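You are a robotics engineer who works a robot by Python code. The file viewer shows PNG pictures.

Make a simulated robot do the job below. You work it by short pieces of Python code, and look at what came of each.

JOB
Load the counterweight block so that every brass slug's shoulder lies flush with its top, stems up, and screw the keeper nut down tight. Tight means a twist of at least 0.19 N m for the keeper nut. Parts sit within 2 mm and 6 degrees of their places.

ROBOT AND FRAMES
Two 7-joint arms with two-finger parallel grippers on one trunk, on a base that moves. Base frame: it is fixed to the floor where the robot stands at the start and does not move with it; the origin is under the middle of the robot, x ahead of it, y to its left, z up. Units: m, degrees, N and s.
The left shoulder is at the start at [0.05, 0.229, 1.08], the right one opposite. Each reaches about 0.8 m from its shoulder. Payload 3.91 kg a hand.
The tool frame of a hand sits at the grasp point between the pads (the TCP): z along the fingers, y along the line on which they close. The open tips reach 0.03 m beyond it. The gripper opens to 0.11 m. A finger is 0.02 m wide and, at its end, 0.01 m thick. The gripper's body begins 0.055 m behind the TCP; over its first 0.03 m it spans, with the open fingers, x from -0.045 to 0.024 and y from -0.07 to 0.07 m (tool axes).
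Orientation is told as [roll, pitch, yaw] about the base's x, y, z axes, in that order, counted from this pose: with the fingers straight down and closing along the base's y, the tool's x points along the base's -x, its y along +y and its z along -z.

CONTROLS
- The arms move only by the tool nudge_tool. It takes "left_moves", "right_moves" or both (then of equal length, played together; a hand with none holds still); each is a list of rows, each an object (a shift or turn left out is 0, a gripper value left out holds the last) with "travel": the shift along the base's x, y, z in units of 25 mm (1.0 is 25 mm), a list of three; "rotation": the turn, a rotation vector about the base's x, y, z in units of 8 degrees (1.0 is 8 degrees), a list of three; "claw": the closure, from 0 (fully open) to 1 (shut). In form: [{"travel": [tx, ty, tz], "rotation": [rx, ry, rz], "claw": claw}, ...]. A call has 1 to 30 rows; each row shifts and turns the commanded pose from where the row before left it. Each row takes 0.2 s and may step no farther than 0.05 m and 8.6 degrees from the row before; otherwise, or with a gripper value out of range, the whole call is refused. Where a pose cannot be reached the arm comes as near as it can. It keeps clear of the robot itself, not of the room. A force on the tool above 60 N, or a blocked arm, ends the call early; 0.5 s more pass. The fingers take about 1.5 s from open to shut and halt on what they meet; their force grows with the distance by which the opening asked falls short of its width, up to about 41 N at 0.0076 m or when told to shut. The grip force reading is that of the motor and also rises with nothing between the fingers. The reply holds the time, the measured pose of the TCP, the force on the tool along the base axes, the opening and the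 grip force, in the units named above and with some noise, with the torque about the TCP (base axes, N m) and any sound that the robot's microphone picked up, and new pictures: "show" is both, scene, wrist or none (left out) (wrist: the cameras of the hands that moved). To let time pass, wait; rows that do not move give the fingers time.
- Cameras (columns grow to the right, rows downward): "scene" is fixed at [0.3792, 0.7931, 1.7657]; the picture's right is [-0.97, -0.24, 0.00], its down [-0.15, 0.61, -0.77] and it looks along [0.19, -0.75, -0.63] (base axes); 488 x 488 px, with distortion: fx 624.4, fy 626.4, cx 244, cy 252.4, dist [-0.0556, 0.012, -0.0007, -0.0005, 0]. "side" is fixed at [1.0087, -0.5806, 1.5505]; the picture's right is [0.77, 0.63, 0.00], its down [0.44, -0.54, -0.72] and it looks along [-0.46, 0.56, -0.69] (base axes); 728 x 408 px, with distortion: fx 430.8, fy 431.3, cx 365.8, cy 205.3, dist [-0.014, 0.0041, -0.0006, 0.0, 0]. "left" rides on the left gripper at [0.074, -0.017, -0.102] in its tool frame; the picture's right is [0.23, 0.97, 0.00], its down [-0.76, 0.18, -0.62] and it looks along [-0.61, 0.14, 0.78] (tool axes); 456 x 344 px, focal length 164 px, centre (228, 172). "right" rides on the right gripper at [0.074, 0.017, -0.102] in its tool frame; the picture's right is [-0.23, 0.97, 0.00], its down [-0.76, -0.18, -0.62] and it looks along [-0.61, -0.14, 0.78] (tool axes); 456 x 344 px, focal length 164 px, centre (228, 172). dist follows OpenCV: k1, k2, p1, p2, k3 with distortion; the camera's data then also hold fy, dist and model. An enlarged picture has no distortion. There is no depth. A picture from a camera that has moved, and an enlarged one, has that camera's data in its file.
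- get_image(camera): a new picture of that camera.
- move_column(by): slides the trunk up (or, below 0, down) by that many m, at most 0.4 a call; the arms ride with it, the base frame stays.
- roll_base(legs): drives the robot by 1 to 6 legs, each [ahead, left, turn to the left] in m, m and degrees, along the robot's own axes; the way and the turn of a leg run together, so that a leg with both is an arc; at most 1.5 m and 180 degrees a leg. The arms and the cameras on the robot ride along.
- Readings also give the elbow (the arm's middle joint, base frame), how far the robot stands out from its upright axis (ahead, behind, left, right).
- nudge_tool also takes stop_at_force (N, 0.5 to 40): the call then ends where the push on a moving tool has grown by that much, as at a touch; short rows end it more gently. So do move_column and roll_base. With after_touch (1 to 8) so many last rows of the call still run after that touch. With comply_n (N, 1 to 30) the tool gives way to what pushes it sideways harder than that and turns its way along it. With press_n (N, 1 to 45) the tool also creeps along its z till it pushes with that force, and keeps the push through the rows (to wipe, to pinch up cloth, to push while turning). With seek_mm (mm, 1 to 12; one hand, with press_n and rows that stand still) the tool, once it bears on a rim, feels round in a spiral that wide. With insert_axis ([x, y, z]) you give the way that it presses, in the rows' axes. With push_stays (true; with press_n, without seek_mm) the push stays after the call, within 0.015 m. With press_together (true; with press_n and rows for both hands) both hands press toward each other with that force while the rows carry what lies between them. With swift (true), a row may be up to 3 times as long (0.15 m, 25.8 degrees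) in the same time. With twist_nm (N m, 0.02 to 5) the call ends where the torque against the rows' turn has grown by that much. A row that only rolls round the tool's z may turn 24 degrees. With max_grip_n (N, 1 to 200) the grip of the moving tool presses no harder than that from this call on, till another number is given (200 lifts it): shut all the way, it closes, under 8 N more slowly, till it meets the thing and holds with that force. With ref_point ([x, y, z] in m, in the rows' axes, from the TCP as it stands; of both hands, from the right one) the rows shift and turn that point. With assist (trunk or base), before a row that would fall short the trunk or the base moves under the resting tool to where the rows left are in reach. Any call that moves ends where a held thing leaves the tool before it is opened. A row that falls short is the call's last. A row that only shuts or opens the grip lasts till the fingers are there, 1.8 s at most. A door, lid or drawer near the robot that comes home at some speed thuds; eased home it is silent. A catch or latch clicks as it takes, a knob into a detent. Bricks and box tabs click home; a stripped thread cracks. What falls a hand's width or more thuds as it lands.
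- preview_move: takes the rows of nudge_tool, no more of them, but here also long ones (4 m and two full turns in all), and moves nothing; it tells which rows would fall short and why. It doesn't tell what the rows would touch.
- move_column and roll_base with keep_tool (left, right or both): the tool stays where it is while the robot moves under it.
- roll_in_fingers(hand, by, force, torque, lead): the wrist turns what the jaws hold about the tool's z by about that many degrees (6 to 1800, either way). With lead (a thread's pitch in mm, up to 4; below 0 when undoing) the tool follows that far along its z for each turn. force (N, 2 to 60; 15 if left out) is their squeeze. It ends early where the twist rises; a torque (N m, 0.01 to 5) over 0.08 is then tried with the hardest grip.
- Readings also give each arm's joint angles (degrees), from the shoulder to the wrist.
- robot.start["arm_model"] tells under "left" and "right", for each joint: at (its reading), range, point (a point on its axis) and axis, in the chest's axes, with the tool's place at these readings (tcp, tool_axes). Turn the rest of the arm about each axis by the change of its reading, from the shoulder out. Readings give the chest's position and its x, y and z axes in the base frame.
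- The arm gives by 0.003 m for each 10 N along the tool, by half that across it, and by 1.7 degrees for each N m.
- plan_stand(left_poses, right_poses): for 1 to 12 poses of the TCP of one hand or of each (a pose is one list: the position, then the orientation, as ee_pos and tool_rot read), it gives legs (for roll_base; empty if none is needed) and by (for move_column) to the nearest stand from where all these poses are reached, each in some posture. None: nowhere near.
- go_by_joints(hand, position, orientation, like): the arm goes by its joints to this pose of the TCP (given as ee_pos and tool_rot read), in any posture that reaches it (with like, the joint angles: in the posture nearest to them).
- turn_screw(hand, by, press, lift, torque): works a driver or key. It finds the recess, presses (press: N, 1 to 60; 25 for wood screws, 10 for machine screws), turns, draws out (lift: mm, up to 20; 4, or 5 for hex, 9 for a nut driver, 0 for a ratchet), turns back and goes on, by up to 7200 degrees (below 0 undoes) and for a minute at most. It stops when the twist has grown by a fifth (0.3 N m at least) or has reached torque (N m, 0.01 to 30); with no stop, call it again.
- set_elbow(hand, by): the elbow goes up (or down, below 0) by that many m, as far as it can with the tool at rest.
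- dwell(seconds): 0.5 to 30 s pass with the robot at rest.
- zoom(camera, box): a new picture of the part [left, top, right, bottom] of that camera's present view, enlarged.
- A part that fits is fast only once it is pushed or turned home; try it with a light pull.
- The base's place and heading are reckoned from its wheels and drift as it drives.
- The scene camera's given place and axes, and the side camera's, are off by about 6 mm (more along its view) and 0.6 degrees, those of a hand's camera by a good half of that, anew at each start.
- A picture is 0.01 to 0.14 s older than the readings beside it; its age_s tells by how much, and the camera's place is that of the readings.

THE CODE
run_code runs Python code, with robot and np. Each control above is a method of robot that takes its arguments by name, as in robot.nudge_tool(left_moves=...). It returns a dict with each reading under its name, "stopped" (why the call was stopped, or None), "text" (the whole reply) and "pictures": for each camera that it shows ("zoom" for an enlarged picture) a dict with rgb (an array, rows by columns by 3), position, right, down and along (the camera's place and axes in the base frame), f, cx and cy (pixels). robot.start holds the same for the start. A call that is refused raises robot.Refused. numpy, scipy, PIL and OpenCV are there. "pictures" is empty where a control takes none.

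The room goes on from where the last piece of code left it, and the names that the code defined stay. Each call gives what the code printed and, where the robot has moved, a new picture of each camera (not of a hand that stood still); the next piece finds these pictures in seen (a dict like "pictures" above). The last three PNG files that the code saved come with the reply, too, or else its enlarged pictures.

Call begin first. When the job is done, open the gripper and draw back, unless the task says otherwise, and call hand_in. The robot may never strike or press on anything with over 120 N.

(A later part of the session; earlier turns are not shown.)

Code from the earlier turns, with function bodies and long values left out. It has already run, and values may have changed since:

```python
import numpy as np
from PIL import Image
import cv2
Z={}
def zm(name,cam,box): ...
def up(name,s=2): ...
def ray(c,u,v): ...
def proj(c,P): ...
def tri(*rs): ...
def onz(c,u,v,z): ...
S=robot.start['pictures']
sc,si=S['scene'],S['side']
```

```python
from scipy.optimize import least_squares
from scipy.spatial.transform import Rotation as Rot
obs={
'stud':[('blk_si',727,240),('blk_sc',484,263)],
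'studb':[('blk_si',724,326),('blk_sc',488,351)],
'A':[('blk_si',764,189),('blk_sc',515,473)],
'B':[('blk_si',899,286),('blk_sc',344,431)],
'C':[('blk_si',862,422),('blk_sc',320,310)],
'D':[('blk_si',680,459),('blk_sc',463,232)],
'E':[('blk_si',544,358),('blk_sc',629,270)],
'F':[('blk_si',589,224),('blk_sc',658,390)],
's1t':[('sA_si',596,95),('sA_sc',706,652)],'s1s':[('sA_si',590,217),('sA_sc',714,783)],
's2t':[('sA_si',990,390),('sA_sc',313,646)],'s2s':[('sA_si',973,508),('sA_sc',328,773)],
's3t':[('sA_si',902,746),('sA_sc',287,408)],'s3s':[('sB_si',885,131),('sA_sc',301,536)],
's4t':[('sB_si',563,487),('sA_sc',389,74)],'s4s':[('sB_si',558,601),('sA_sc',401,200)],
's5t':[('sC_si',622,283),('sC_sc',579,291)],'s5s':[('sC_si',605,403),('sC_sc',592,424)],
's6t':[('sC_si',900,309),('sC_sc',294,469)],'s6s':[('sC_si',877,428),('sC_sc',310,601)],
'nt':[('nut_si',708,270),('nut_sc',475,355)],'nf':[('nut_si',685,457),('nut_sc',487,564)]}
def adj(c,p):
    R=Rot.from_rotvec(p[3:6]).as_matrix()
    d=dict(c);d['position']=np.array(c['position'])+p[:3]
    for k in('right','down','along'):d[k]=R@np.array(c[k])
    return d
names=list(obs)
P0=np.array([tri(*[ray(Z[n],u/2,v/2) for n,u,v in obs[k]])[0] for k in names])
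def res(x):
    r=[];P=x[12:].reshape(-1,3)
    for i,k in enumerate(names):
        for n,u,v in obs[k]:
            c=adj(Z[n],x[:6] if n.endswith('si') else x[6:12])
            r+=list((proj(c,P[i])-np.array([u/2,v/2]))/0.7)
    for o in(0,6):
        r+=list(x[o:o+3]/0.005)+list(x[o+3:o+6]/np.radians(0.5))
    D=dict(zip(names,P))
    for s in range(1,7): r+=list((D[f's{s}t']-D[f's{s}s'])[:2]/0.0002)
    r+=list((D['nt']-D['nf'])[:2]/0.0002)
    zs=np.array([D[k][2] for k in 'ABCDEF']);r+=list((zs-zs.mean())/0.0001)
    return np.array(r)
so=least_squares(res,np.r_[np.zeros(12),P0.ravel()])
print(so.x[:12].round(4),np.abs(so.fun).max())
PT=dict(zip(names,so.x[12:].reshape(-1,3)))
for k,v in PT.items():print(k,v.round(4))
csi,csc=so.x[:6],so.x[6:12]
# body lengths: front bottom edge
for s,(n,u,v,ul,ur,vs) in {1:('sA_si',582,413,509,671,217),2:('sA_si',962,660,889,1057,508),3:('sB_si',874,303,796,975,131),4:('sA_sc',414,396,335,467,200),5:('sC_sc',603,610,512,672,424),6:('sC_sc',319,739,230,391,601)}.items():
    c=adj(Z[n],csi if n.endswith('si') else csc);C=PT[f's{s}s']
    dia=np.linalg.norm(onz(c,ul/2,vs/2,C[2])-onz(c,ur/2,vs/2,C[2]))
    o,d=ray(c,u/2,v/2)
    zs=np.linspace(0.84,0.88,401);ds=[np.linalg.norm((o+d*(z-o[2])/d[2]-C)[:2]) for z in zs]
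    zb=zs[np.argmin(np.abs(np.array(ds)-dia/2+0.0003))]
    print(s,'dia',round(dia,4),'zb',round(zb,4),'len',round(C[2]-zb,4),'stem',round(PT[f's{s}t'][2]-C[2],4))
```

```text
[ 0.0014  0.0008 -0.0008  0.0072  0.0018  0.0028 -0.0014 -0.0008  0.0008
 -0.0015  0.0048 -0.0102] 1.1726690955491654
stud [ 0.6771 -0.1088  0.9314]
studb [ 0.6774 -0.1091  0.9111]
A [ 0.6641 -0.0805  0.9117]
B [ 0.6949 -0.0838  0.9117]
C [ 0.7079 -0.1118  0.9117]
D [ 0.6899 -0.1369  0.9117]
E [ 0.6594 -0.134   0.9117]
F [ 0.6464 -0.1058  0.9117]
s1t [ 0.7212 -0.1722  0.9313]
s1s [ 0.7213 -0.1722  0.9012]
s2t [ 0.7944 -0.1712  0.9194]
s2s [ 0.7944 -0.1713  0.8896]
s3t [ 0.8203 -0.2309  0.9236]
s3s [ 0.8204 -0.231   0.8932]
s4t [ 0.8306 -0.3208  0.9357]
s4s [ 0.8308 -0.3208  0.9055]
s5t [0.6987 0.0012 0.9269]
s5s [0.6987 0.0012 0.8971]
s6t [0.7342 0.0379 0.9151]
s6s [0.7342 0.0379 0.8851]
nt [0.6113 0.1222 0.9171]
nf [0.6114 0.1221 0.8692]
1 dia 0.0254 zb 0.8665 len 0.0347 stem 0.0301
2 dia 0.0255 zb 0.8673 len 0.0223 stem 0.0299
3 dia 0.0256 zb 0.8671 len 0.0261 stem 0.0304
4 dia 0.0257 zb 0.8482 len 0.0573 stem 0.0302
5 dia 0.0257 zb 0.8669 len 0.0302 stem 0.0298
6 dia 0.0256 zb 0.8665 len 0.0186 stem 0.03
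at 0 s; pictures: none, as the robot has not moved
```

```python
sca,sia=adj(sc,csc),adj(si,csi)
for nm,(a,b) in {'fr':((447,436),(587,737)),'fl':((552,802),(746,331)),'bl':((296,843),(927,360)),'br':((260,457),(858,807))}.items():
    print(nm,tri(ray(sca,a[0]/2,a[1]/2),ray(sia,b[0]/2,b[1]/2)))
print('knee L',[onz(sia,325,217,z).round(3) for z in (0.3,0.4,0.5)],'knee R',[onz(sia,265,265,z).round(3) for z in (0.3,0.4,0.5)])
LAST={'r':robot.start}
def st(r,h='right'):
    LAST['r']=r
    print('t',r.get('clock'),'stop:',r['stopped'],'pos',r[h+'_ee_pos'],'rot',r[h+'_tool_rot'],'F',r[h+'_wrist_force'],'T',r[h+'_ft_torque'],'w',r[h+'_grip_width'],'g',r[h+'_grasp_force'])
    return r
def rows(d,rv=(0,0,0),step=0.02,rstep=6,claw=None,n=None):
    d=np.array(d,float);rv=np.array(rv,float)
    if n is None:n=max(1,int(np.ceil(np.linalg.norm(d)/step-1e-9)),int(np.ceil(np.linalg.norm(rv)/rstep-1e-9)))
    r={'travel':[float(x) for x in d/n/0.025],'rotation':[float(x) for x in rv/n/8]}
    if claw is not None:r['claw']=float(claw)
    return [dict(r) for _ in range(n)]
r=st(robot.nudge_tool(right_moves=rows([-0.14,0,-0.05],n=8),left_moves=rows([-0.06,0.1,-0.05],n=8)))
print(r['text'])
```

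```text
fr (array([ 0.70819842, -0.40103564,  0.86472999]), [0.002017929733012427, 0.002017929733012609])
fl (array([0.47495521, 0.10494712, 0.86394141]), [0.0018839183001341847, 0.0018839183001342023])
bl (array([0.68183687, 0.20127829, 0.86523285]), [0.00047987540922632063, 0.0004798754092261748])
br (array([ 0.91375354, -0.30628086,  0.86631545]), [0.0010199420175273045, 0.0010199420175272629])
knee L [array([0.092, 0.278, 0.3  ]), array([0.166, 0.209, 0.4  ]), array([0.239, 0.141, 0.5  ])] knee R [array([ 0.094, -0.044,  0.3  ]), array([ 0.167, -0.087,  0.4  ]), array([ 0.241, -0.13 ,  0.5  ])]
t 2.1 stop: None pos [0.3837, -0.2414, 1.0623] rot [0.1, -0.1, 0.0] F [-0.6, 0.4, 0.0] T [0.01, -0.01, 0.01] w 0.1102 g 0.0
clock: 2.1
left_ee_pos: [0.3159, 0.2817, 1.0762]
left_tool_rot: [-0.1, -0.1, 0.0]
left_wrist_force: [-0.4, 0.0, 0.1]
left_ft_torque: [0.01, 0.0, 0.0]
left_grip_width: 0.11
left_grasp_force: 0.1
left_joint angles: [124.9, 68.8, -89.5, 122.5, -60.4, 110.0, -120.8]
left_elbow: [0.1574, 0.512, 1.1539]
right_ee_pos: [0.3837, -0.2414, 1.0623]
right_tool_rot: [0.1, -0.1, 0.0]
right_wrist_force: [-0.6, 0.4, 0.0]
right_ft_torque: [0.01, -0.01, 0.01]
right_grip_width: 0.1102
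right_grasp_force: 0.0
right_joint angles: [120.9, 56.5, -94.2, 111.8, -65.9, 103.4, -122.4]
right_elbow: [0.2111, -0.4764, 1.1747]
left joints allow a turn about the tool's z of: [50.0, -300.0]
right joints allow a turn about the tool's z of: [310.0, -50.0]
trunk travel left (down, up): [-0.3, 0.203]
robot x, y, heading: [-0.0004, 0.0016, -0.0]
stands out: [0.43, 0.295, 0.573, 0.54]
chest position: [0.0002, 0.0004, 1.0791]
chest axes: [[1.0, 0.0, -0.0001], [0.0, 1.0, 0.0001], [0.0001, -0.0001, 1.0]]
at 2 s; pictures: scene, right, left, side
```

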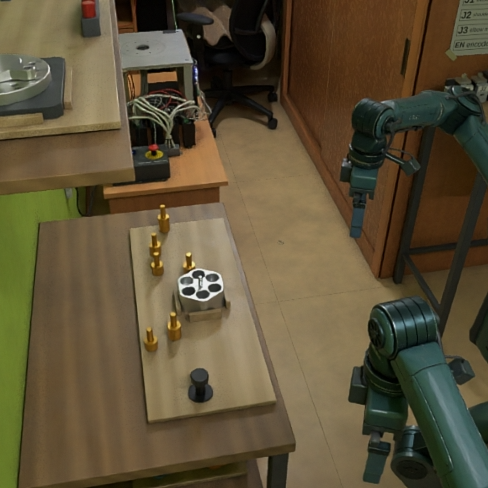

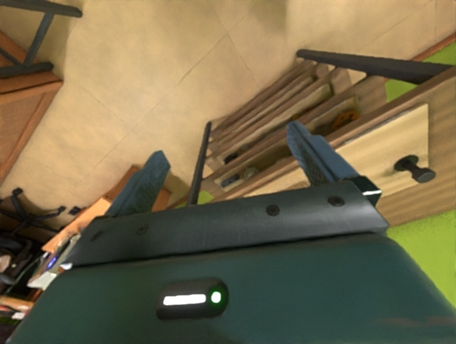

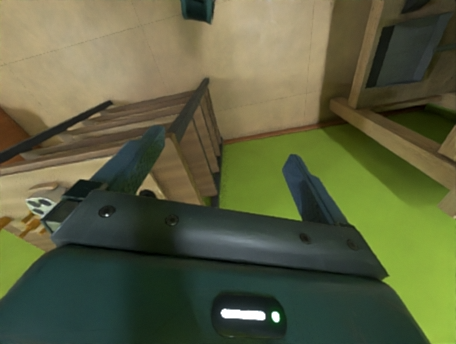

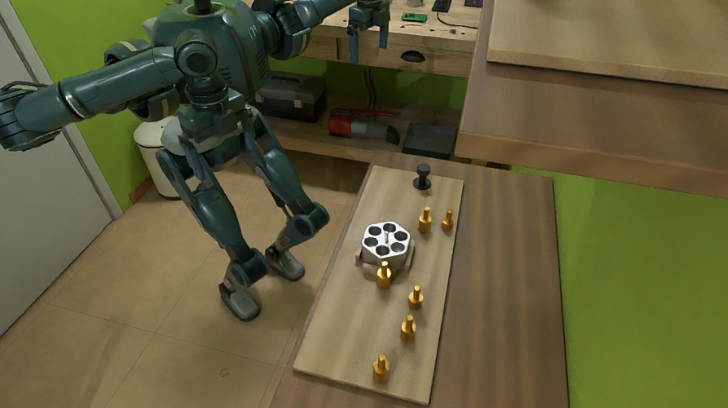

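```python
r=robot.roll_base(legs=[[0,0,24.7],[0.07,-0.25,0]])
print(r['text']);LAST['r']=r
```

```text
clock: 6.2
left_ee_pos: [0.3397, 0.1847, 1.0772]
left_tool_rot: [0.0, 0.0, 24.7]
left_wrist_force: [-0.5, -0.8, -0.4]
left_ft_torque: [-0.02, 0.03, -0.02]
left_grip_width: 0.11
left_grasp_force: 0.1
left_joint angles: [124.8, 68.7, -89.5, 122.5, -60.3, 110.1, -120.7]
left_elbow: [0.1015, 0.3278, 1.1547]
right_ee_pos: [0.6191, -0.2621, 1.0605]
right_tool_rot: [0.0, 0.0, 24.7]
right_wrist_force: [0.5, -0.5, 0.8]
right_ft_torque: [-0.02, -0.01, -0.02]
right_grip_width: 0.1102
right_grasp_force: 0.0
right_joint angles: [120.8, 56.5, -94.2, 111.7, -65.9, 103.4, -122.6]
right_elbow: [0.5605, -0.5467, 1.1764]
trunk travel left (down, up): [-0.299, 0.204]
robot x, y, heading: [0.1703, -0.2049, 24.7]
stands out: [0.43, 0.295, 0.573, 0.539]
chest position: [0.1709, -0.2017, 1.0794]
chest axes: [[0.9089, 0.417, 0.0], [-0.417, 0.9089, -0.0004], [-0.0002, 0.0003, 1.0]]
at 6 s; pictures: scene, right, left, side
```

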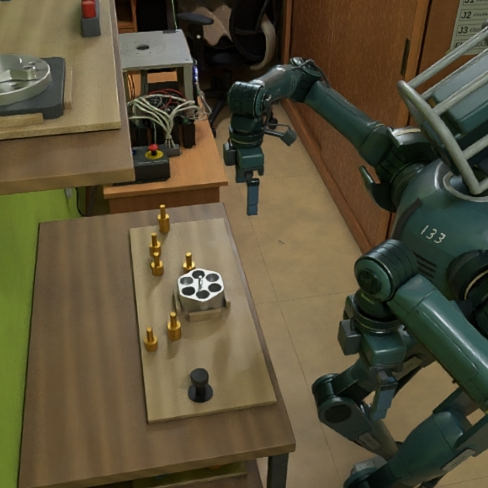

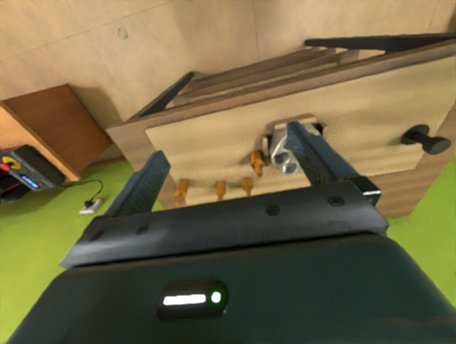

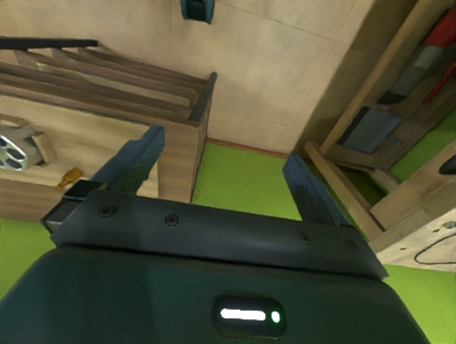

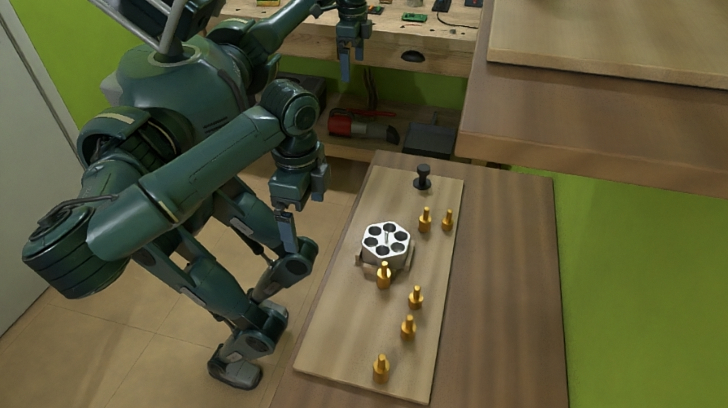

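```python
TH=np.radians(24.7);U=np.array([np.cos(TH),np.sin(TH),0]);V=np.array([-np.sin(TH),np.cos(TH),0]);K=np.array([0,0,1.])
def cur(h='right'):
    r=LAST['r'];return np.array(r[h+'_ee_pos']),np.array(r[h+'_tool_rot'])
def Rm(rpy): return Rot.from_euler('xyz',rpy,degrees=True)
def plan(p,rpy=None,step=0.015,rstep=6,claw=None,h='right'):
    p0,r0=cur(h)
    rv=np.zeros(3) if rpy is None else np.degrees((Rm(rpy)*Rm(r0).inv()).as_rotvec())
    d=np.array(p)-p0
    n=max(1,int(np.ceil(np.linalg.norm(d)/step)),int(np.ceil(np.linalg.norm(rv)/rstep)))
    return rows(d,rv,n=min(n,28),claw=claw)
def goto(p,rpy=None,step=0.015,claw=None,hold=0,**kw):
    m=plan(p,rpy,step,claw=claw)+[{} if claw is None else {'claw':float(claw)} for _ in range(hold)]
    return st(robot.nudge_tool(right_moves=m,**kw))
B0=PT['studb']
tgt=B0+0.074*U-0.017*V;tgt[2]=1.02
print(robot.preview_move(right_moves=plan(tgt,[0,0,24.7]))['text'])
r=goto(tgt,[0,0,24.7],show='wrist');print(tgt)
c=r['pictures']['right'];print(proj(c,B0))
```

```text
every row is in reach
t 9.7 stop: None pos [0.7519, -0.094, 1.0212] rot [0.0, 0.1, 24.7] F [0.3, -0.3, 0.3] T [0.02, -0.02, -0.01] w 0.1102 g 0.2
[ 0.75175036 -0.09363497  1.02      ]
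[227.58953875  40.25877648]
at 10 s; pictures: scene, right, side
```

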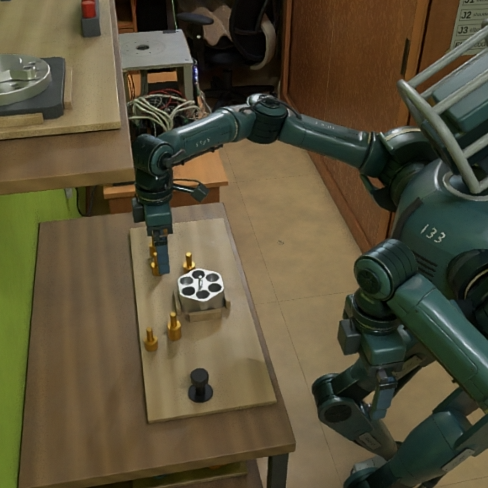

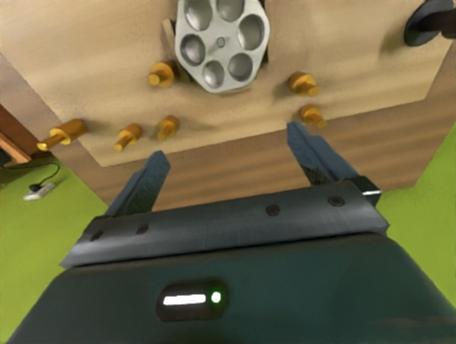

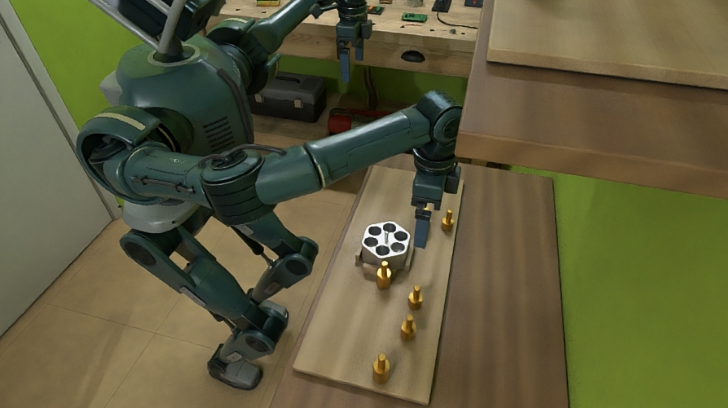

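```python
print(r['text'])
def wz(name,P,half=45,cam='right'):
    c=robot.get_image(camera=cam)['pictures'][cam]
    u,v=proj(c,P);H,W=c['rgb'].shape[:2]
    hw=half*W/H
    u=min(max(u,hw),W-hw);v=min(max(v,half),H-half)
    z=robot.zoom(camera=cam,box=[int(u-hw),int(v-half),int(u+hw),int(v+half)])
    Z[name]=z['pictures']['zoom'];Z[name]['tcp']=cur()[0];Z[name]['rot']=cur()[1]
    return Z[name]
def rect(c,C,half=0.055,res=0.000125):
    # top view: picture right = -V, picture up = +U
    n=int(round(2*half/res));a=(np.arange(n)-n/2)*res
    P=C[None,None,:]-a[None,:,None]*V-a[:,None,None]*U
    uv=proj(c,P.reshape(-1,3)).reshape(n,n,2).astype(np.float32)
    return cv2.remap(c['rgb'].astype(np.uint8),uv[...,0]-0.5,uv[...,1]-0.5,cv2.INTER_CUBIC)
def sv(name,a):Image.fromarray(a).save(name+'.png')
tgt=B0+0.055*U-0.017*V;tgt[2]=1.0
goto(tgt,hold=2)
c=wz('w1',B0,half=55);sv('w1r',rect(c,B0));up('w1')
tgt=B0+0.01*U-0.017*V;tgt[2]=1.0
goto(tgt,hold=2)
c=wz('w2',B0,half=50);sv('w2r',rect(c,B0))
```

```text
clock: 9.7
left_ee_pos: [0.3412, 0.1849, 1.0765]
left_tool_rot: [0.0, 0.0, 24.7]
left_wrist_force: [0.8, -0.1, 0.1]
left_ft_torque: [-0.02, 0.02, 0.02]
left_grip_width: 0.11
left_grasp_force: 0.1
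left_joint angles: [124.8, 68.8, -89.6, 122.6, -60.5, 109.9, -120.7]
left_elbow: [0.1015, 0.3278, 1.1547]
right_ee_pos: [0.7519, -0.094, 1.0212]
right_tool_rot: [0.0, 0.1, 24.7]
right_wrist_force: [0.3, -0.3, 0.3]
right_ft_torque: [0.02, -0.02, -0.01]
right_grip_width: 0.1102
right_grasp_force: 0.2
right_joint angles: [107.7, 20.7, -97.2, 60.7, -75.1, 97.4, -140.0]
right_elbow: [0.6069, -0.3523, 1.168]
right joints allow a turn about the tool's z of: [320.0, -30.0]
trunk travel left (down, up): [-0.299, 0.204]
robot x, y, heading: [0.1705, -0.2052, 24.7]
stands out: [0.622, 0.295, 0.572, 0.387]
chest position: [0.1708, -0.2009, 1.081]
chest axes: [[0.9089, 0.4169, 0.0001], [-0.4169, 0.9089, 0.0], [-0.0001, -0.0001, 1.0]]
t 10.5 stop: None pos [0.7334, -0.1001, 0.9994] rot [0.0, -0.1, 24.6] F [0.5, -0.4, 0.8] T [0.0, -0.01, -0.01] w 0.1102 g 0.0
t 11.6 stop: None pos [0.6963, -0.1221, 1.0018] rot [0.0, -0.1, 24.6] F [-1.1, 1.0, 1.1] T [-0.04, 0.03, -0.02] w 0.1102 g 0.0
at 12 s; pictures: scene, right, side, w1r.png, w1.png, w2r.png
```

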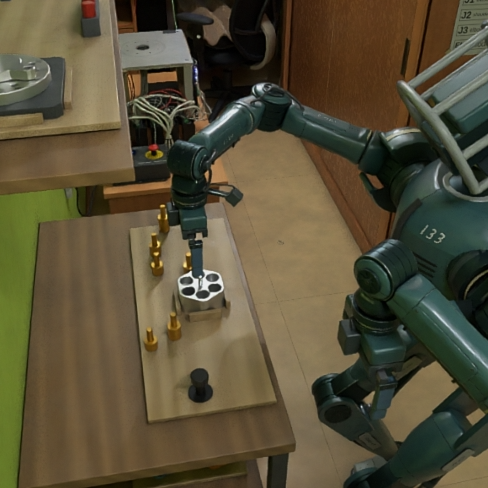

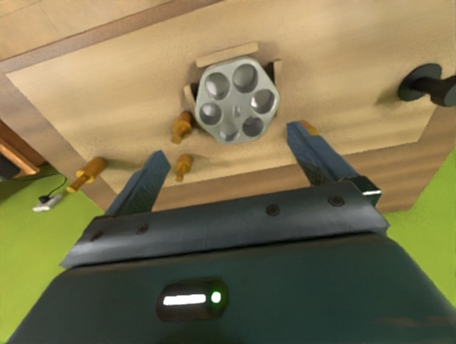

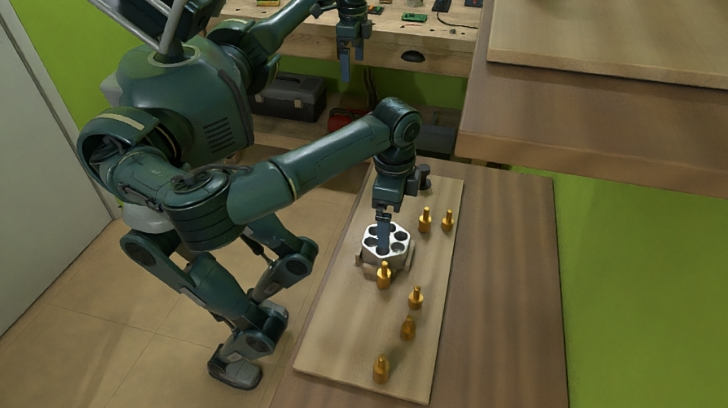

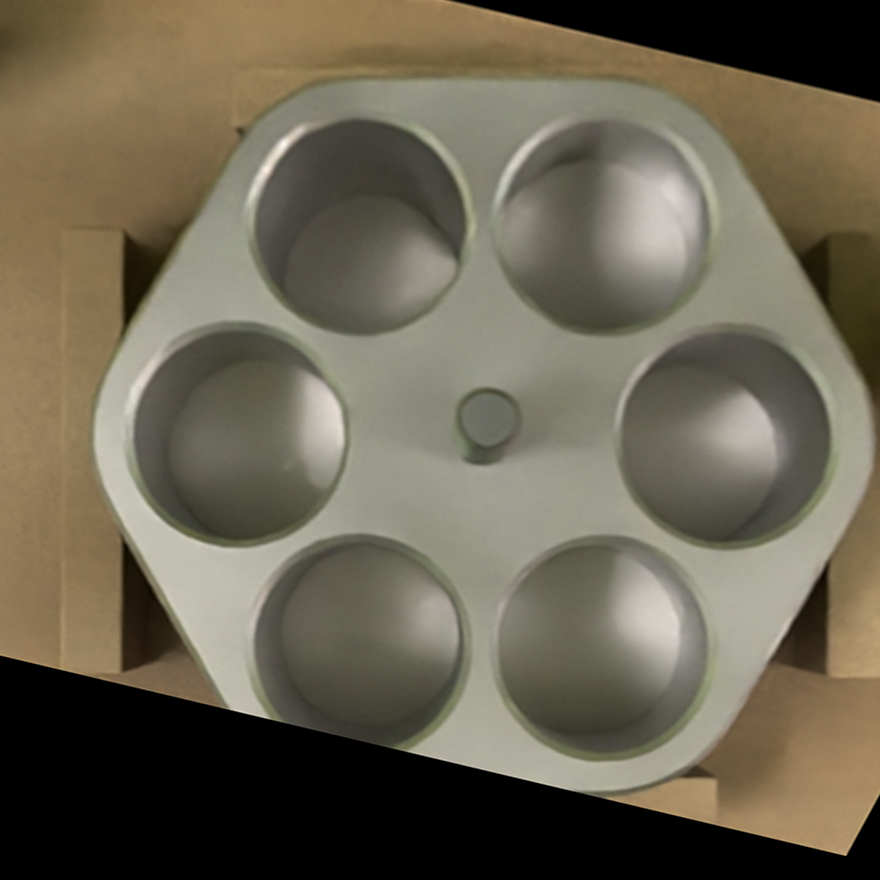

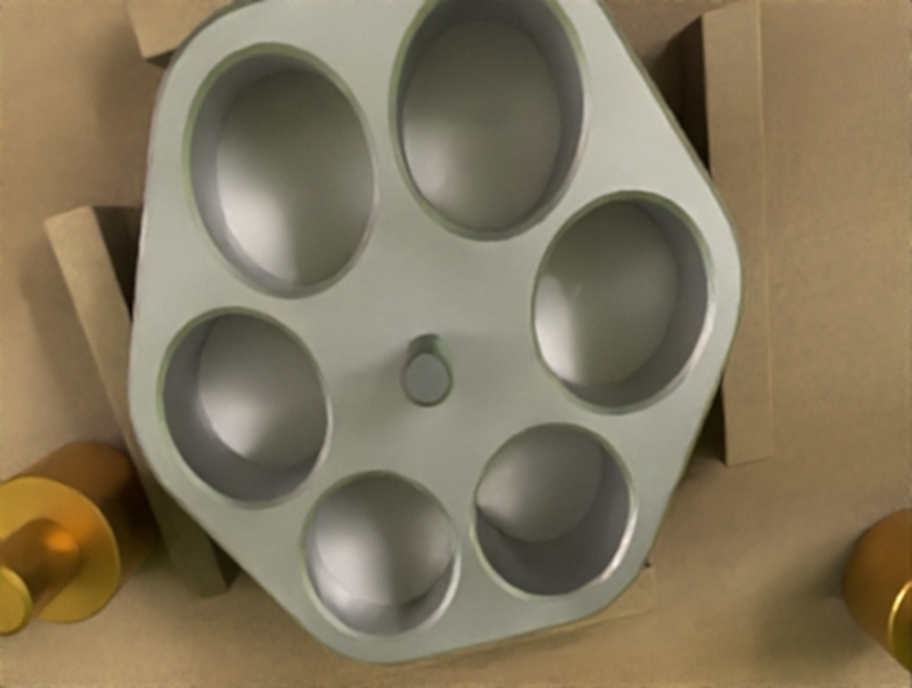

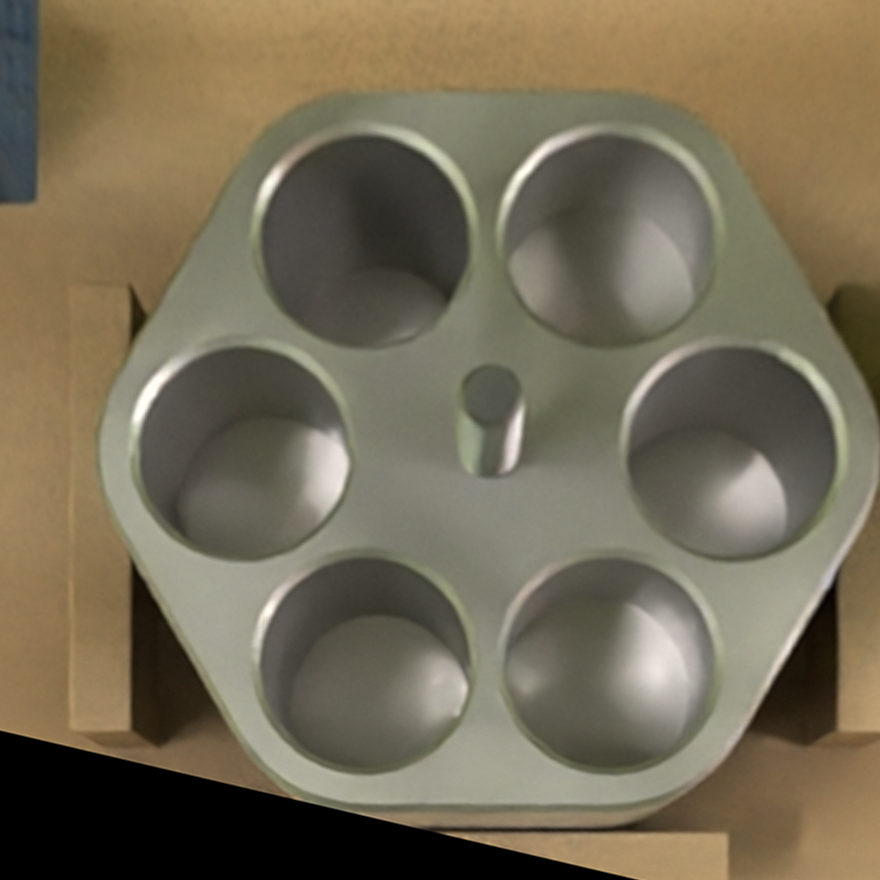

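```python
for i in range(6):
    r=st(robot.dwell(seconds=0.5));print('   ',r['chest position'],r['robot x, y, heading'],r['right_joint angles'])
for i in range(3):
    g=robot.get_image(camera='right');print(g['pictures']['right']['position'],g['pictures']['right']['along'])
print(g['text'])
print(Z['w2']['position'],Z['w2']['along'])
for i in range(3):
    r=st(robot.nudge_tool(right_moves=[{},{}]))
```

```text
t 12.1 stop: None pos [0.6964, -0.1221, 1.0018] rot [0.0, 0.0, 24.6] F [0.6, -0.4, 0.4] T [0.01, 0.0, -0.02] w 0.1102 g 0.0
    [0.1697, -0.2007, 1.0793] [0.1705, -0.2052, 24.7] [109.2, 30.8, -98.1, 83.7, -73.9, 93.8, -127.8]
t 12.6 stop: None pos [0.6964, -0.122, 1.0017] rot [0.0, 0.0, 24.6] F [-0.4, 0.6, 0.0] T [-0.02, -0.01, 0.02] w 0.1102 g 0.2
    [0.1697, -0.2007, 1.0793] [0.1705, -0.2052, 24.7] [109.2, 30.8, -98.1, 83.7, -73.9, 93.7, -127.8]
t 13.1 stop: None pos [0.6963, -0.122, 1.0017] rot [0.0, 0.0, 24.7] F [-0.2, -0.3, -0.3] T [0.0, 0.0, 0.01] w 0.1102 g 0.1
    [0.1697, -0.2007, 1.0793] [0.1705, -0.2052, 24.7] [109.2, 30.8, -98.1, 83.7, -73.9, 93.7, -127.8]
t 13.7 stop: None pos [0.6964, -0.122, 1.0017] rot [0.0, 0.0, 24.6] F [0.7, -0.2, -0.1] T [0.01, 0.01, -0.02] w 0.1102 g 0.0
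    [0.1697, -0.2007, 1.0793] [0.1705, -0.2052, 24.7] [109.2, 30.8, -98.1, 83.7, -73.9, 93.7, -127.8]
t 14.2 stop: None pos [0.6964, -0.122, 1.0018] rot [0.0, 0.0, 24.6] F [1.2, -0.1, 0.0] T [0.02, -0.02, -0.01] w 0.1102 g 0.0
    [0.1697, -0.2007, 1.0793] [0.1705, -0.2052, 24.7] [109.2, 30.8, -98.1, 83.7, -73.9, 93.7, -127.8]
t 14.7 stop: None pos [0.6964, -0.122, 1.0017] rot [0.0, 0.0, 24.6] F [-0.5, -0.2, -0.2] T [-0.01, 0.02, 0.01] w 0.1102 g 0.1
    [0.1697, -0.2007, 1.0793] [0.1705, -0.2052, 24.7] [109.2, 30.8, -98.1, 83.7, -73.9, 93.7, -127.8]
[ 0.6213 -0.1369  1.1042] [ 0.6108  0.126  -0.7817]
[ 0.6213 -0.1369  1.1042] [ 0.6108  0.126  -0.7817]
[ 0.6213 -0.1369  1.1042] [ 0.6108  0.126  -0.7817]
taken
[ 0.6211 -0.1369  1.1041] [ 0.6118  0.1261 -0.7809]
t 15.1 stop: None pos [0.6964, -0.122, 1.0017] rot [0.0, 0.0, 24.6] F [0.4, -0.4, -0.1] T [0.0, 0.03, -0.01] w 0.1102 g 0.1
t 15.6 stop: None pos [0.6964, -0.122, 1.0017] rot [0.0, 0.0, 24.6] F [0.1, -1.1, -0.1] T [-0.02, 0.03, 0.01] w 0.1102 g 0.0
t 16.1 stop: None pos [0.6964, -0.122, 1.0017] rot [0.0, 0.0, 24.6] F [-0.7, -0.5, -0.5] T [0.02, 0.05, 0.03] w 0.1102 g 0.0
at 16 s; pictures: scene, side
```

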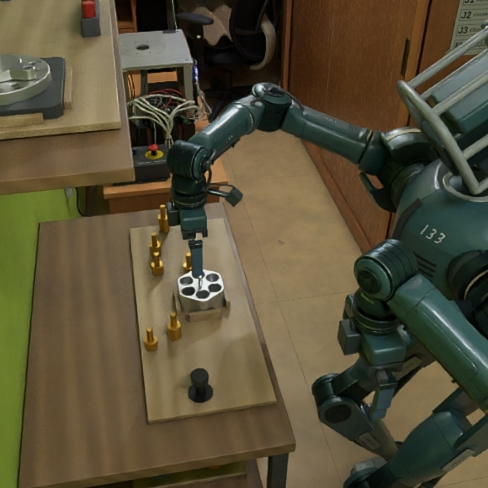

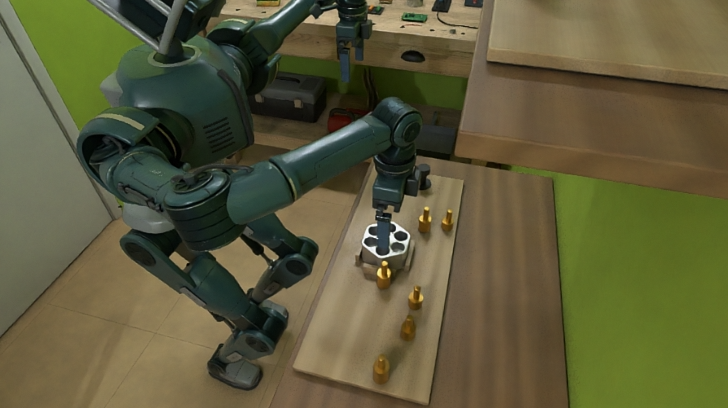

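```python
B1=B0-0.0058*V
def fine(p,rpy=None,tol=0.0004,it=3,**kw):
    for i in range(it):
        p0,r0=cur()
        e=np.linalg.norm(np.array(p)-p0)
        er=0 if rpy is None else np.degrees((Rm(rpy)*Rm(r0).inv()).magnitude())
        if e<tol and er<0.4:break
        goto(p,rpy,hold=2,**kw)
p=B1.copy();p[2]=0.985
for i,dy in enumerate([0,-60,-120,-180]):
    yaw=24.7+dy
    fine(p,[0,0,yaw],it=2,tol=0.001)
    robot.dwell(seconds=0.5)
    c=wz(f'k{i}',B1,half=58)
sv('k_a',np.hstack([rect(Z['k0'],B1,res=0.00016),rect(Z['k1'],B1,res=0.00016)]))
sv('k_b',np.hstack([rect(Z['k2'],B1,res=0.00016),rect(Z['k3'],B1,res=0.00016)]))
print(LAST['r']['text'])
```

```text
t 17.0 stop: None pos [0.6779, -0.1143, 0.9843] rot [0.0, 0.0, 24.6] F [0.3, -0.1, 0.4] T [0.02, -0.01, -0.01] w 0.1102 g 0.0
t 17.7 stop: None pos [0.6808, -0.115, 0.9851] rot [0.0, 0.0, 24.7] F [-0.7, -0.1, 0.3] T [0.0, -0.03, -0.01] w 0.1102 g 0.1
t 20.7 stop: None pos [0.6796, -0.1131, 0.9847] rot [0.0, -0.1, -35.2] F [-0.6, 0.2, 0.0] T [0.01, -0.02, 0.01] w 0.1102 g 0.1
t 21.4 stop: None pos [0.6797, -0.1145, 0.9851] rot [-0.1, -0.2, -35.1] F [-0.5, 1.5, 0.1] T [0.02, 0.02, 0.0] w 0.1102 g 0.1
t 24.6 stop: None pos [0.6793, -0.1154, 0.9856] rot [-0.1, 0.3, -95.4] F [0.6, -0.3, -0.2] T [-0.04, -0.02, -0.01] w 0.1102 g 0.1
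t 25.3 stop: None pos [0.6805, -0.1127, 0.9845] rot [0.2, -0.1, -95.4] F [0.1, -0.1, 0.0] T [0.07, -0.02, 0.01] w 0.1102 g 0.1
t 28.3 stop: None pos [0.6804, -0.1163, 0.9848] rot [0.1, -0.2, -155.5] F [0.2, 0.5, 0.0] T [-0.02, 0.0, 0.0] w 0.1102 g 0.1
t 29.0 stop: None pos [0.6776, -0.1135, 0.9843] rot [-0.1, 0.2, -155.1] F [0.0, 0.5, -0.8] T [0.02, 0.02, 0.03] w 0.1102 g 0.0
clock: 29.0
left_ee_pos: [0.3412, 0.185, 1.0764]
left_tool_rot: [0.0, 0.0, 24.7]
left_wrist_force: [1.1, -0.1, 0.1]
left_mean force: [0.29, -0.03, 0.29]
left_ft_torque: [-0.03, 0.01, -0.02]
left_grip_width: 0.11
left_grasp_force: 0.1
left_joint angles: [124.8, 68.7, -89.5, 122.5, -60.4, 110.0, -120.7]
left_elbow: [0.1024, 0.3298, 1.1545]
right_ee_pos: [0.6776, -0.1135, 0.9843]
right_tool_rot: [-0.1, 0.2, -155.1]
right_wrist_force: [0.0, 0.5, -0.8]
right_mean force: [0.39, -0.15, 0.09]
right_ft_torque: [0.02, 0.02, 0.03]
right_grip_width: 0.1102
right_grasp_force: 0.0
right_joint angles: [119.3, 27.5, -115.2, 87.7, -63.6, 81.2, 52.0]
right_elbow: [0.5912, -0.3995, 1.2135]
right joints allow a turn about the tool's z of: [130.0, -230.0]
trunk travel left (down, up): [-0.299, 0.204]
robot x, y, heading: [0.1705, -0.2052, 24.7]
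stands out: [0.599, 0.295, 0.572, 0.428]
chest position: [0.1703, -0.2015, 1.0798]
chest axes: [[0.9089, 0.417, 0.0], [-0.417, 0.9089, 0.0], [0.0, 0.0, 1.0]]
at 30 s; pictures: scene, right, side, k_a.png, k_b.png
```

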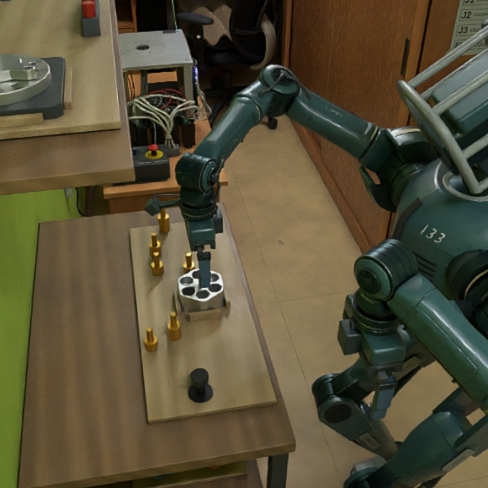

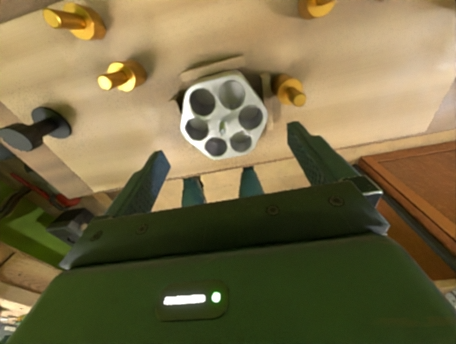

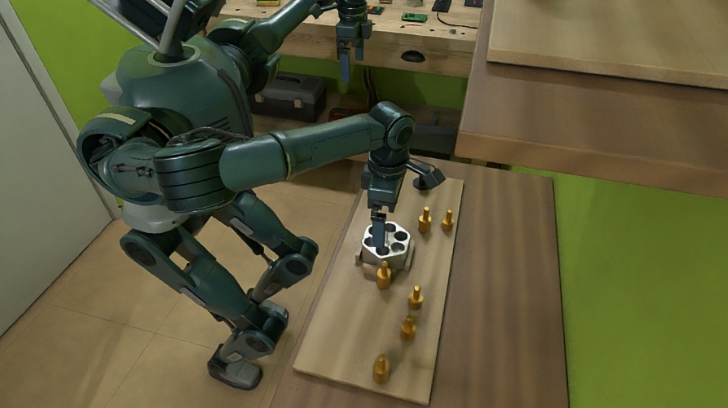

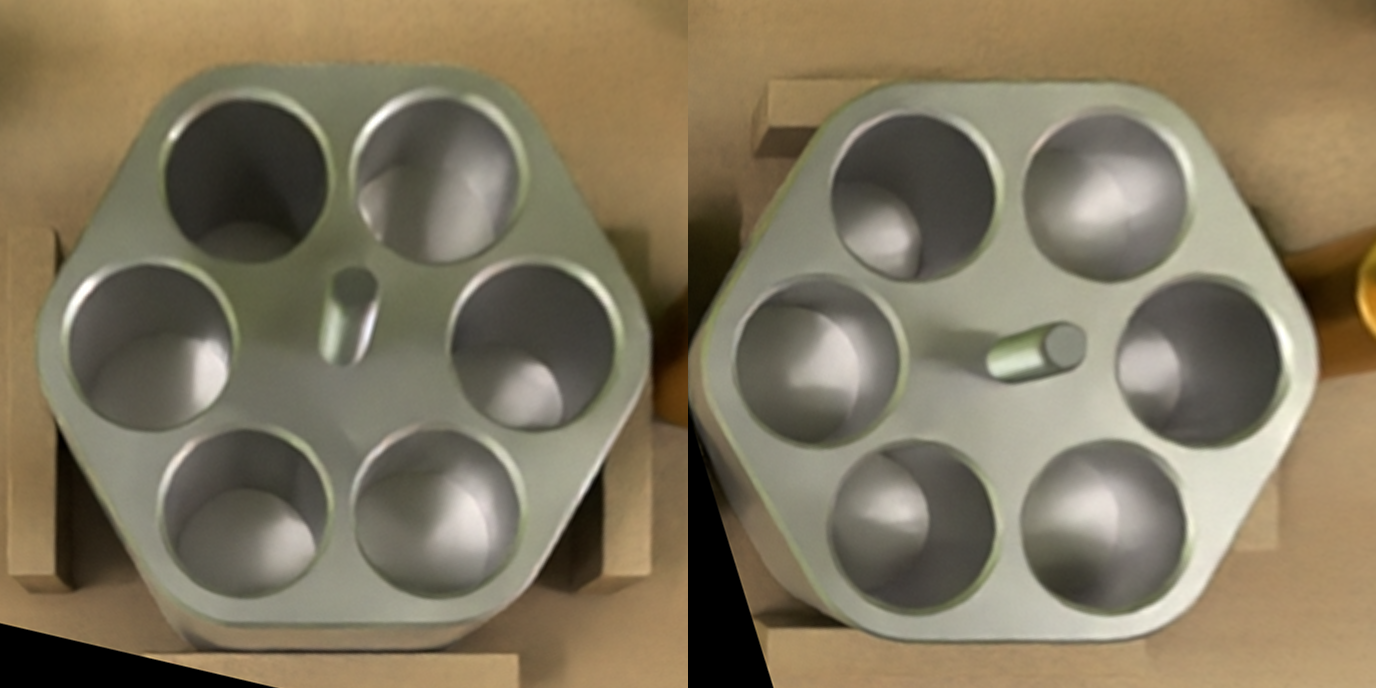

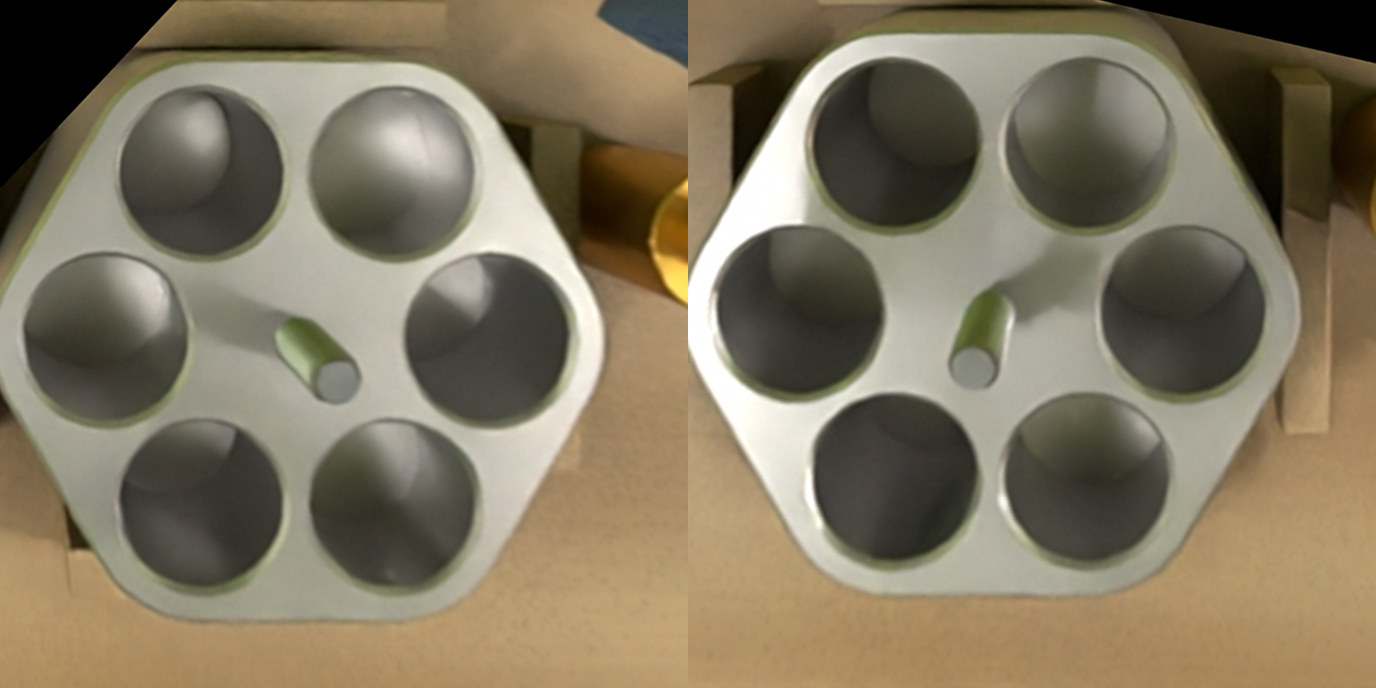

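```python
from scipy import ndimage as ndi
from scipy.optimize import minimize
ANG=dict(zip('ABCDEF',np.radians([90,30,-30,-90,-150,150])))  # angle from U toward V
def borepos(C,R,phi,k): a=ANG[k]+phi; return C+R*(np.cos(a)*U+np.sin(a)*V)
def fitring(G,cx,cy,r0,res):
    gx,gy=G
    th=np.linspace(0,2*np.pi,180,endpoint=False);cs,sn=np.cos(th),np.sin(th)
    def sc_(p):
        x=p[0]+r0*cs;y=p[1]+r0*sn
        s=0
        for ch in range(3):
            g=ndi.map_coordinates(gx[ch],[y,x],order=1)*cs+ndi.map_coordinates(gy[ch],[y,x],order=1)*sn
            s=s+g*g
        return -np.mean(np.minimum(np.sqrt(s),6)**0.7)
    best=min(((sc_((cx+a,cy+b)),cx+a,cy+b) for a in range(-4,5) for b in range(-4,5)))
    o=minimize(sc_,best[1:],method='Nelder-Mead',options={'xatol':0.05,'initial_simplex':np.array([best[1:],[best[1]+1,best[2]],[best[1],best[2]+1]])})
    return o.x,o.fun
init={'k0':(342.5,344),'k1':(324,361),'k2':(299,340.5),'k3':(301.5,314)}
OB={}
ims=[]
for n,(cx,cy) in init.items():
    im=rect(Z[n],B1,res=0.00016);f=im.astype(float)
    G=([ndi.gaussian_filter(f[...,ch],1.2,order=(0,1)) for ch in range(3)],[ndi.gaussian_filter(f[...,ch],1.2,order=(1,0)) for ch in range(3)])
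    vis=im.copy()
    for k in 'ABCDEF':
        x=cx-192*np.sin(ANG[k]);y=cy-192*np.cos(ANG[k])
        (x,y),s=fitring(G,x,y,88,0.00016)
        cv2.circle(vis,(int(x*16),int(y*16)),88*16,(255,0,0),1,cv2.LINE_AA,4)
        P=B1-(x-344)*0.00016*V-(y-344)*0.00016*U
        OB[n,k]=proj(Z[n],P)
        print(n,k,round(x,1),round(y,1),round(s,2),end=' | ')
    print();ims.append(vis)
sv('fit',np.vstack([np.hstack(ims[:2]),np.hstack(ims[2:])]))
```

```text
k0 A 149.1 344.1 -3.22 | k0 B 243.9 174.7 -3.33 | k0 C 438.5 178.0 -3.18 | k0 D 534.2 343.6 -3.28 | k0 E 438.3 508.0 -3.15 | k0 F 246.0 509.6 -3.11 | 
k1 A 133.3 360.0 -3.29 | k1 B 227.2 195.2 -3.24 | k1 C 421.0 193.5 -3.29 | k1 D 514.6 364.2 -3.45 | k1 E 417.3 528.2 -3.37 | k1 F 227.8 528.8 -3.3 | 
k2 A 106.6 339.7 -3.21 | k2 B 204.9 173.3 -3.39 | k2 C 395.9 173.2 -3.5 | k2 D 489.0 340.5 -3.51 | k2 E 395.0 506.6 -3.48 | k2 F 203.2 505.1 -3.25 | 
k3 A 107.1 311.5 -3.48 | k3 B 202.5 146.7 -3.51 | k3 C 398.2 146.0 -3.32 | k3 D 497.4 313.1 -3.24 | k3 E 396.0 478.2 -3.37 | k3 F 204.6 482.3 -3.49 |
at 30 s; pictures: fit.png
```

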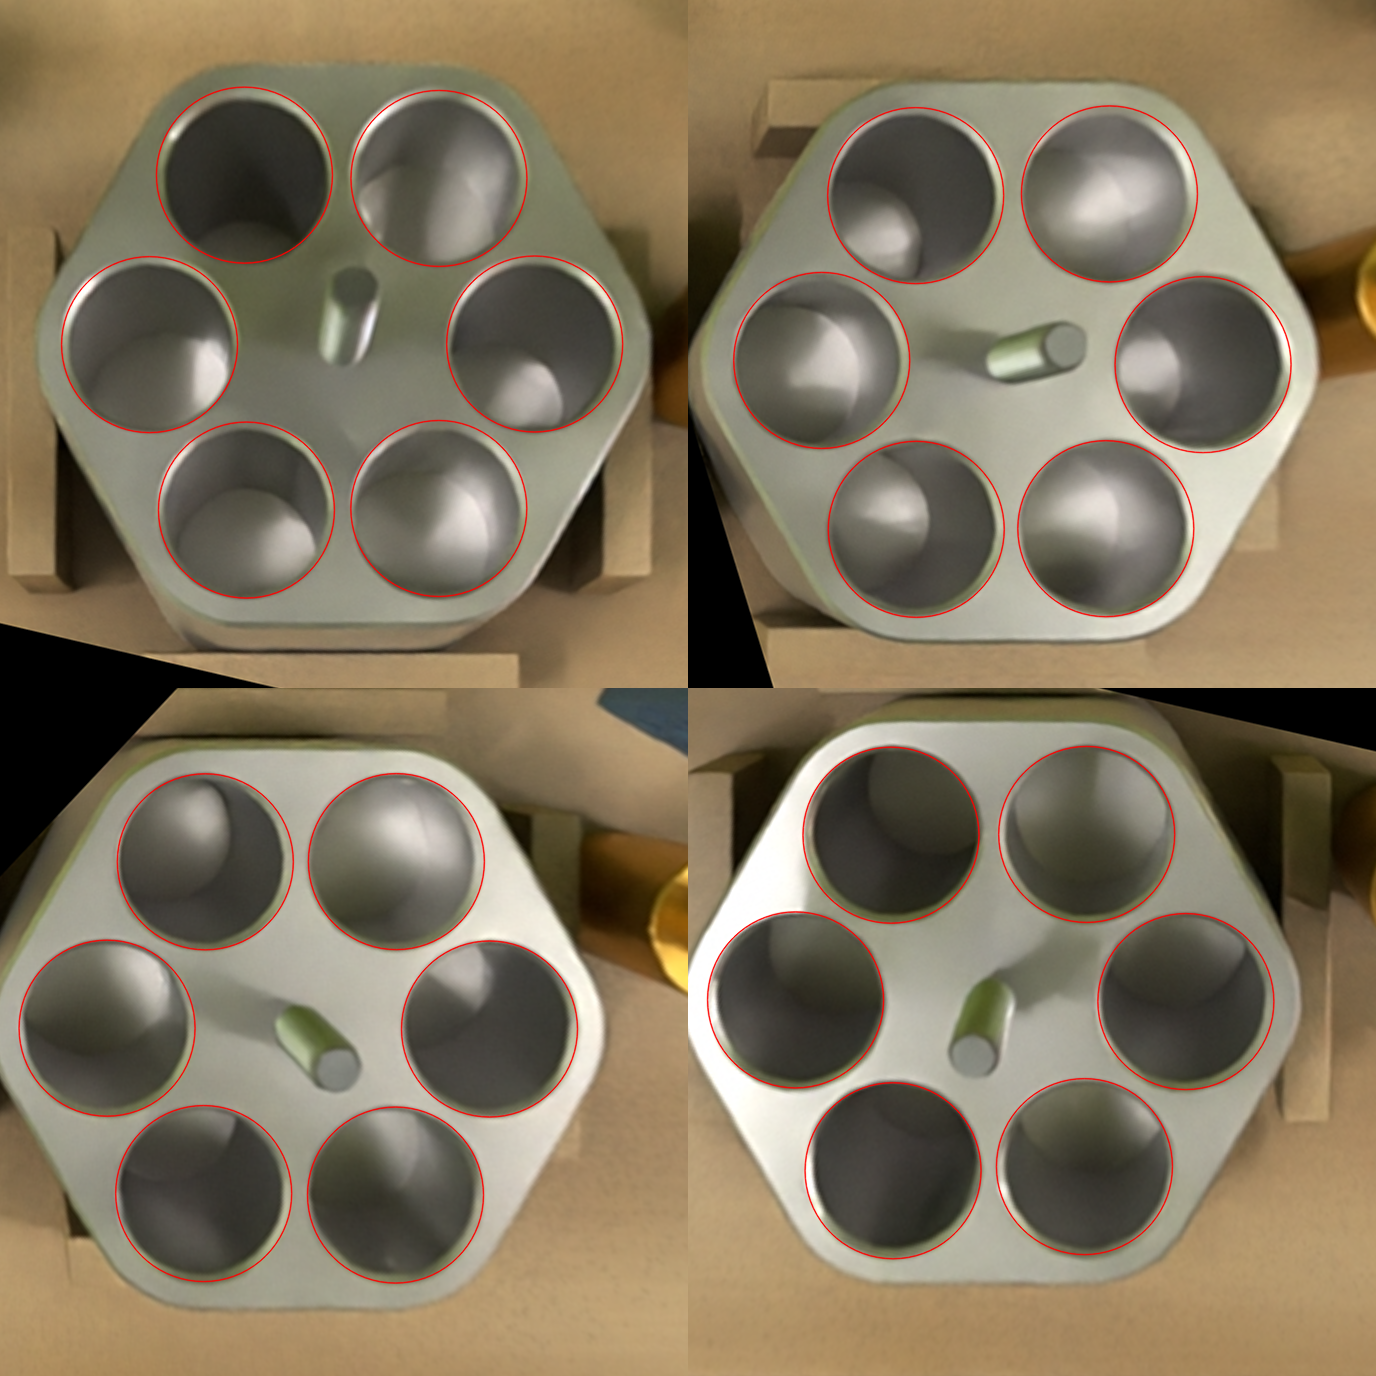

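```python
def unrect(x,y,C,res,n): return C-(x-n/2)*res*V-(y-n/2)*res*U
for n,d in {'w1':{'A':(236,434),'B':(359,224),'C':(606,224),'D':(727,436),'E':(604,648),'F':(358,646),'S':(488,419)},
            'w2':{'A':(243,449),'B':(365,235),'C':(611,234),'D':(733,449),'E':(611,661),'F':(365,660),'S':(492,393)}}.items():
    for k,(x,y) in d.items(): OB[n,k]=proj(Z[n],unrect(x,y,B0,0.000125,880))
for n,(x,y) in {'k0':(354,288),'k1':(375,345),'k2':(337,381),'k3':(285,366)}.items():
    OB[n,'S']=proj(Z[n],unrect(x,y,B1,0.00016,688))
def hadj(c,p):
    M=np.array([c['right'],c['down'],c['along']]).T
    M2=M@Rot.from_rotvec(p[3:6]).as_matrix()
    d=dict(c);d['position']=np.array(c['position'])+M@p[:3]
    d['right'],d['down'],d['along']=M2.T
    return d
def res2(x):
    r=[]
    for (n,k),uv in OB.items():
        c=hadj(Z[n],x[:6])
        P=x[6:9]+K*x[11] if k=='S' else borepos(x[6:9],x[9],x[10],k)
        Q=onz(c,uv[0],uv[1],P[2])
        r+=list((Q-P)[:2]/0.0003)
    r+=list(x[:3]/0.003)+list(x[3:6]/np.radians(0.4))+[(x[9]-0.0308)/0.0002,(x[8]-0.9117)/0.004]
    return np.array(r)
so=least_squares(res2,np.r_[np.zeros(6),B1,0.0308,0,0.02],x_scale=0.001)
x=so.x;sd=np.sqrt(np.diag(np.linalg.inv(so.jac.T@so.jac)))
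print(x.round(4),sd.round(4),np.degrees(x[3:6]),np.degrees(x[10]),np.sqrt(np.mean(so.fun**2)))
HC=x[:6].copy();BC=x[6:9].copy();BR=x[9];BPHI=x[10]
rr=so.fun[:-8].reshape(-1,2)*0.3
for n in ['k0','k1','k2','k3','w1','w2']:
    print(n,rr[[i for i,(a,b) in enumerate(OB) if a==n]].mean(0).round(2))
OFF=BC-np.mean([PT[k] for k in 'ABCDEF'],0);print(OFF)
```

```text
[ 0.0024  0.001  -0.0025 -0.0091  0.0102 -0.0069  0.6803 -0.1104  0.9123
  0.0311  0.0094  0.0189] [0.0007 0.0016 0.0019 0.0041 0.0035 0.0025 0.0001 0.0001 0.0024 0.0001
 0.0028 0.0004] [-0.51978136  0.58657859 -0.39708315] 0.5413154816138254 1.508224009018576
k0 [0.34 0.66]
k1 [-0.37 -0.74]
k2 [ 0.26 -0.03]
k3 [0.23 0.17]
w1 [0.23 0.31]
w2 [-0.69 -0.36]
[ 0.00324186 -0.00159184  0.00054625]
at 30 s; pictures: none, as the robot has not moved
```

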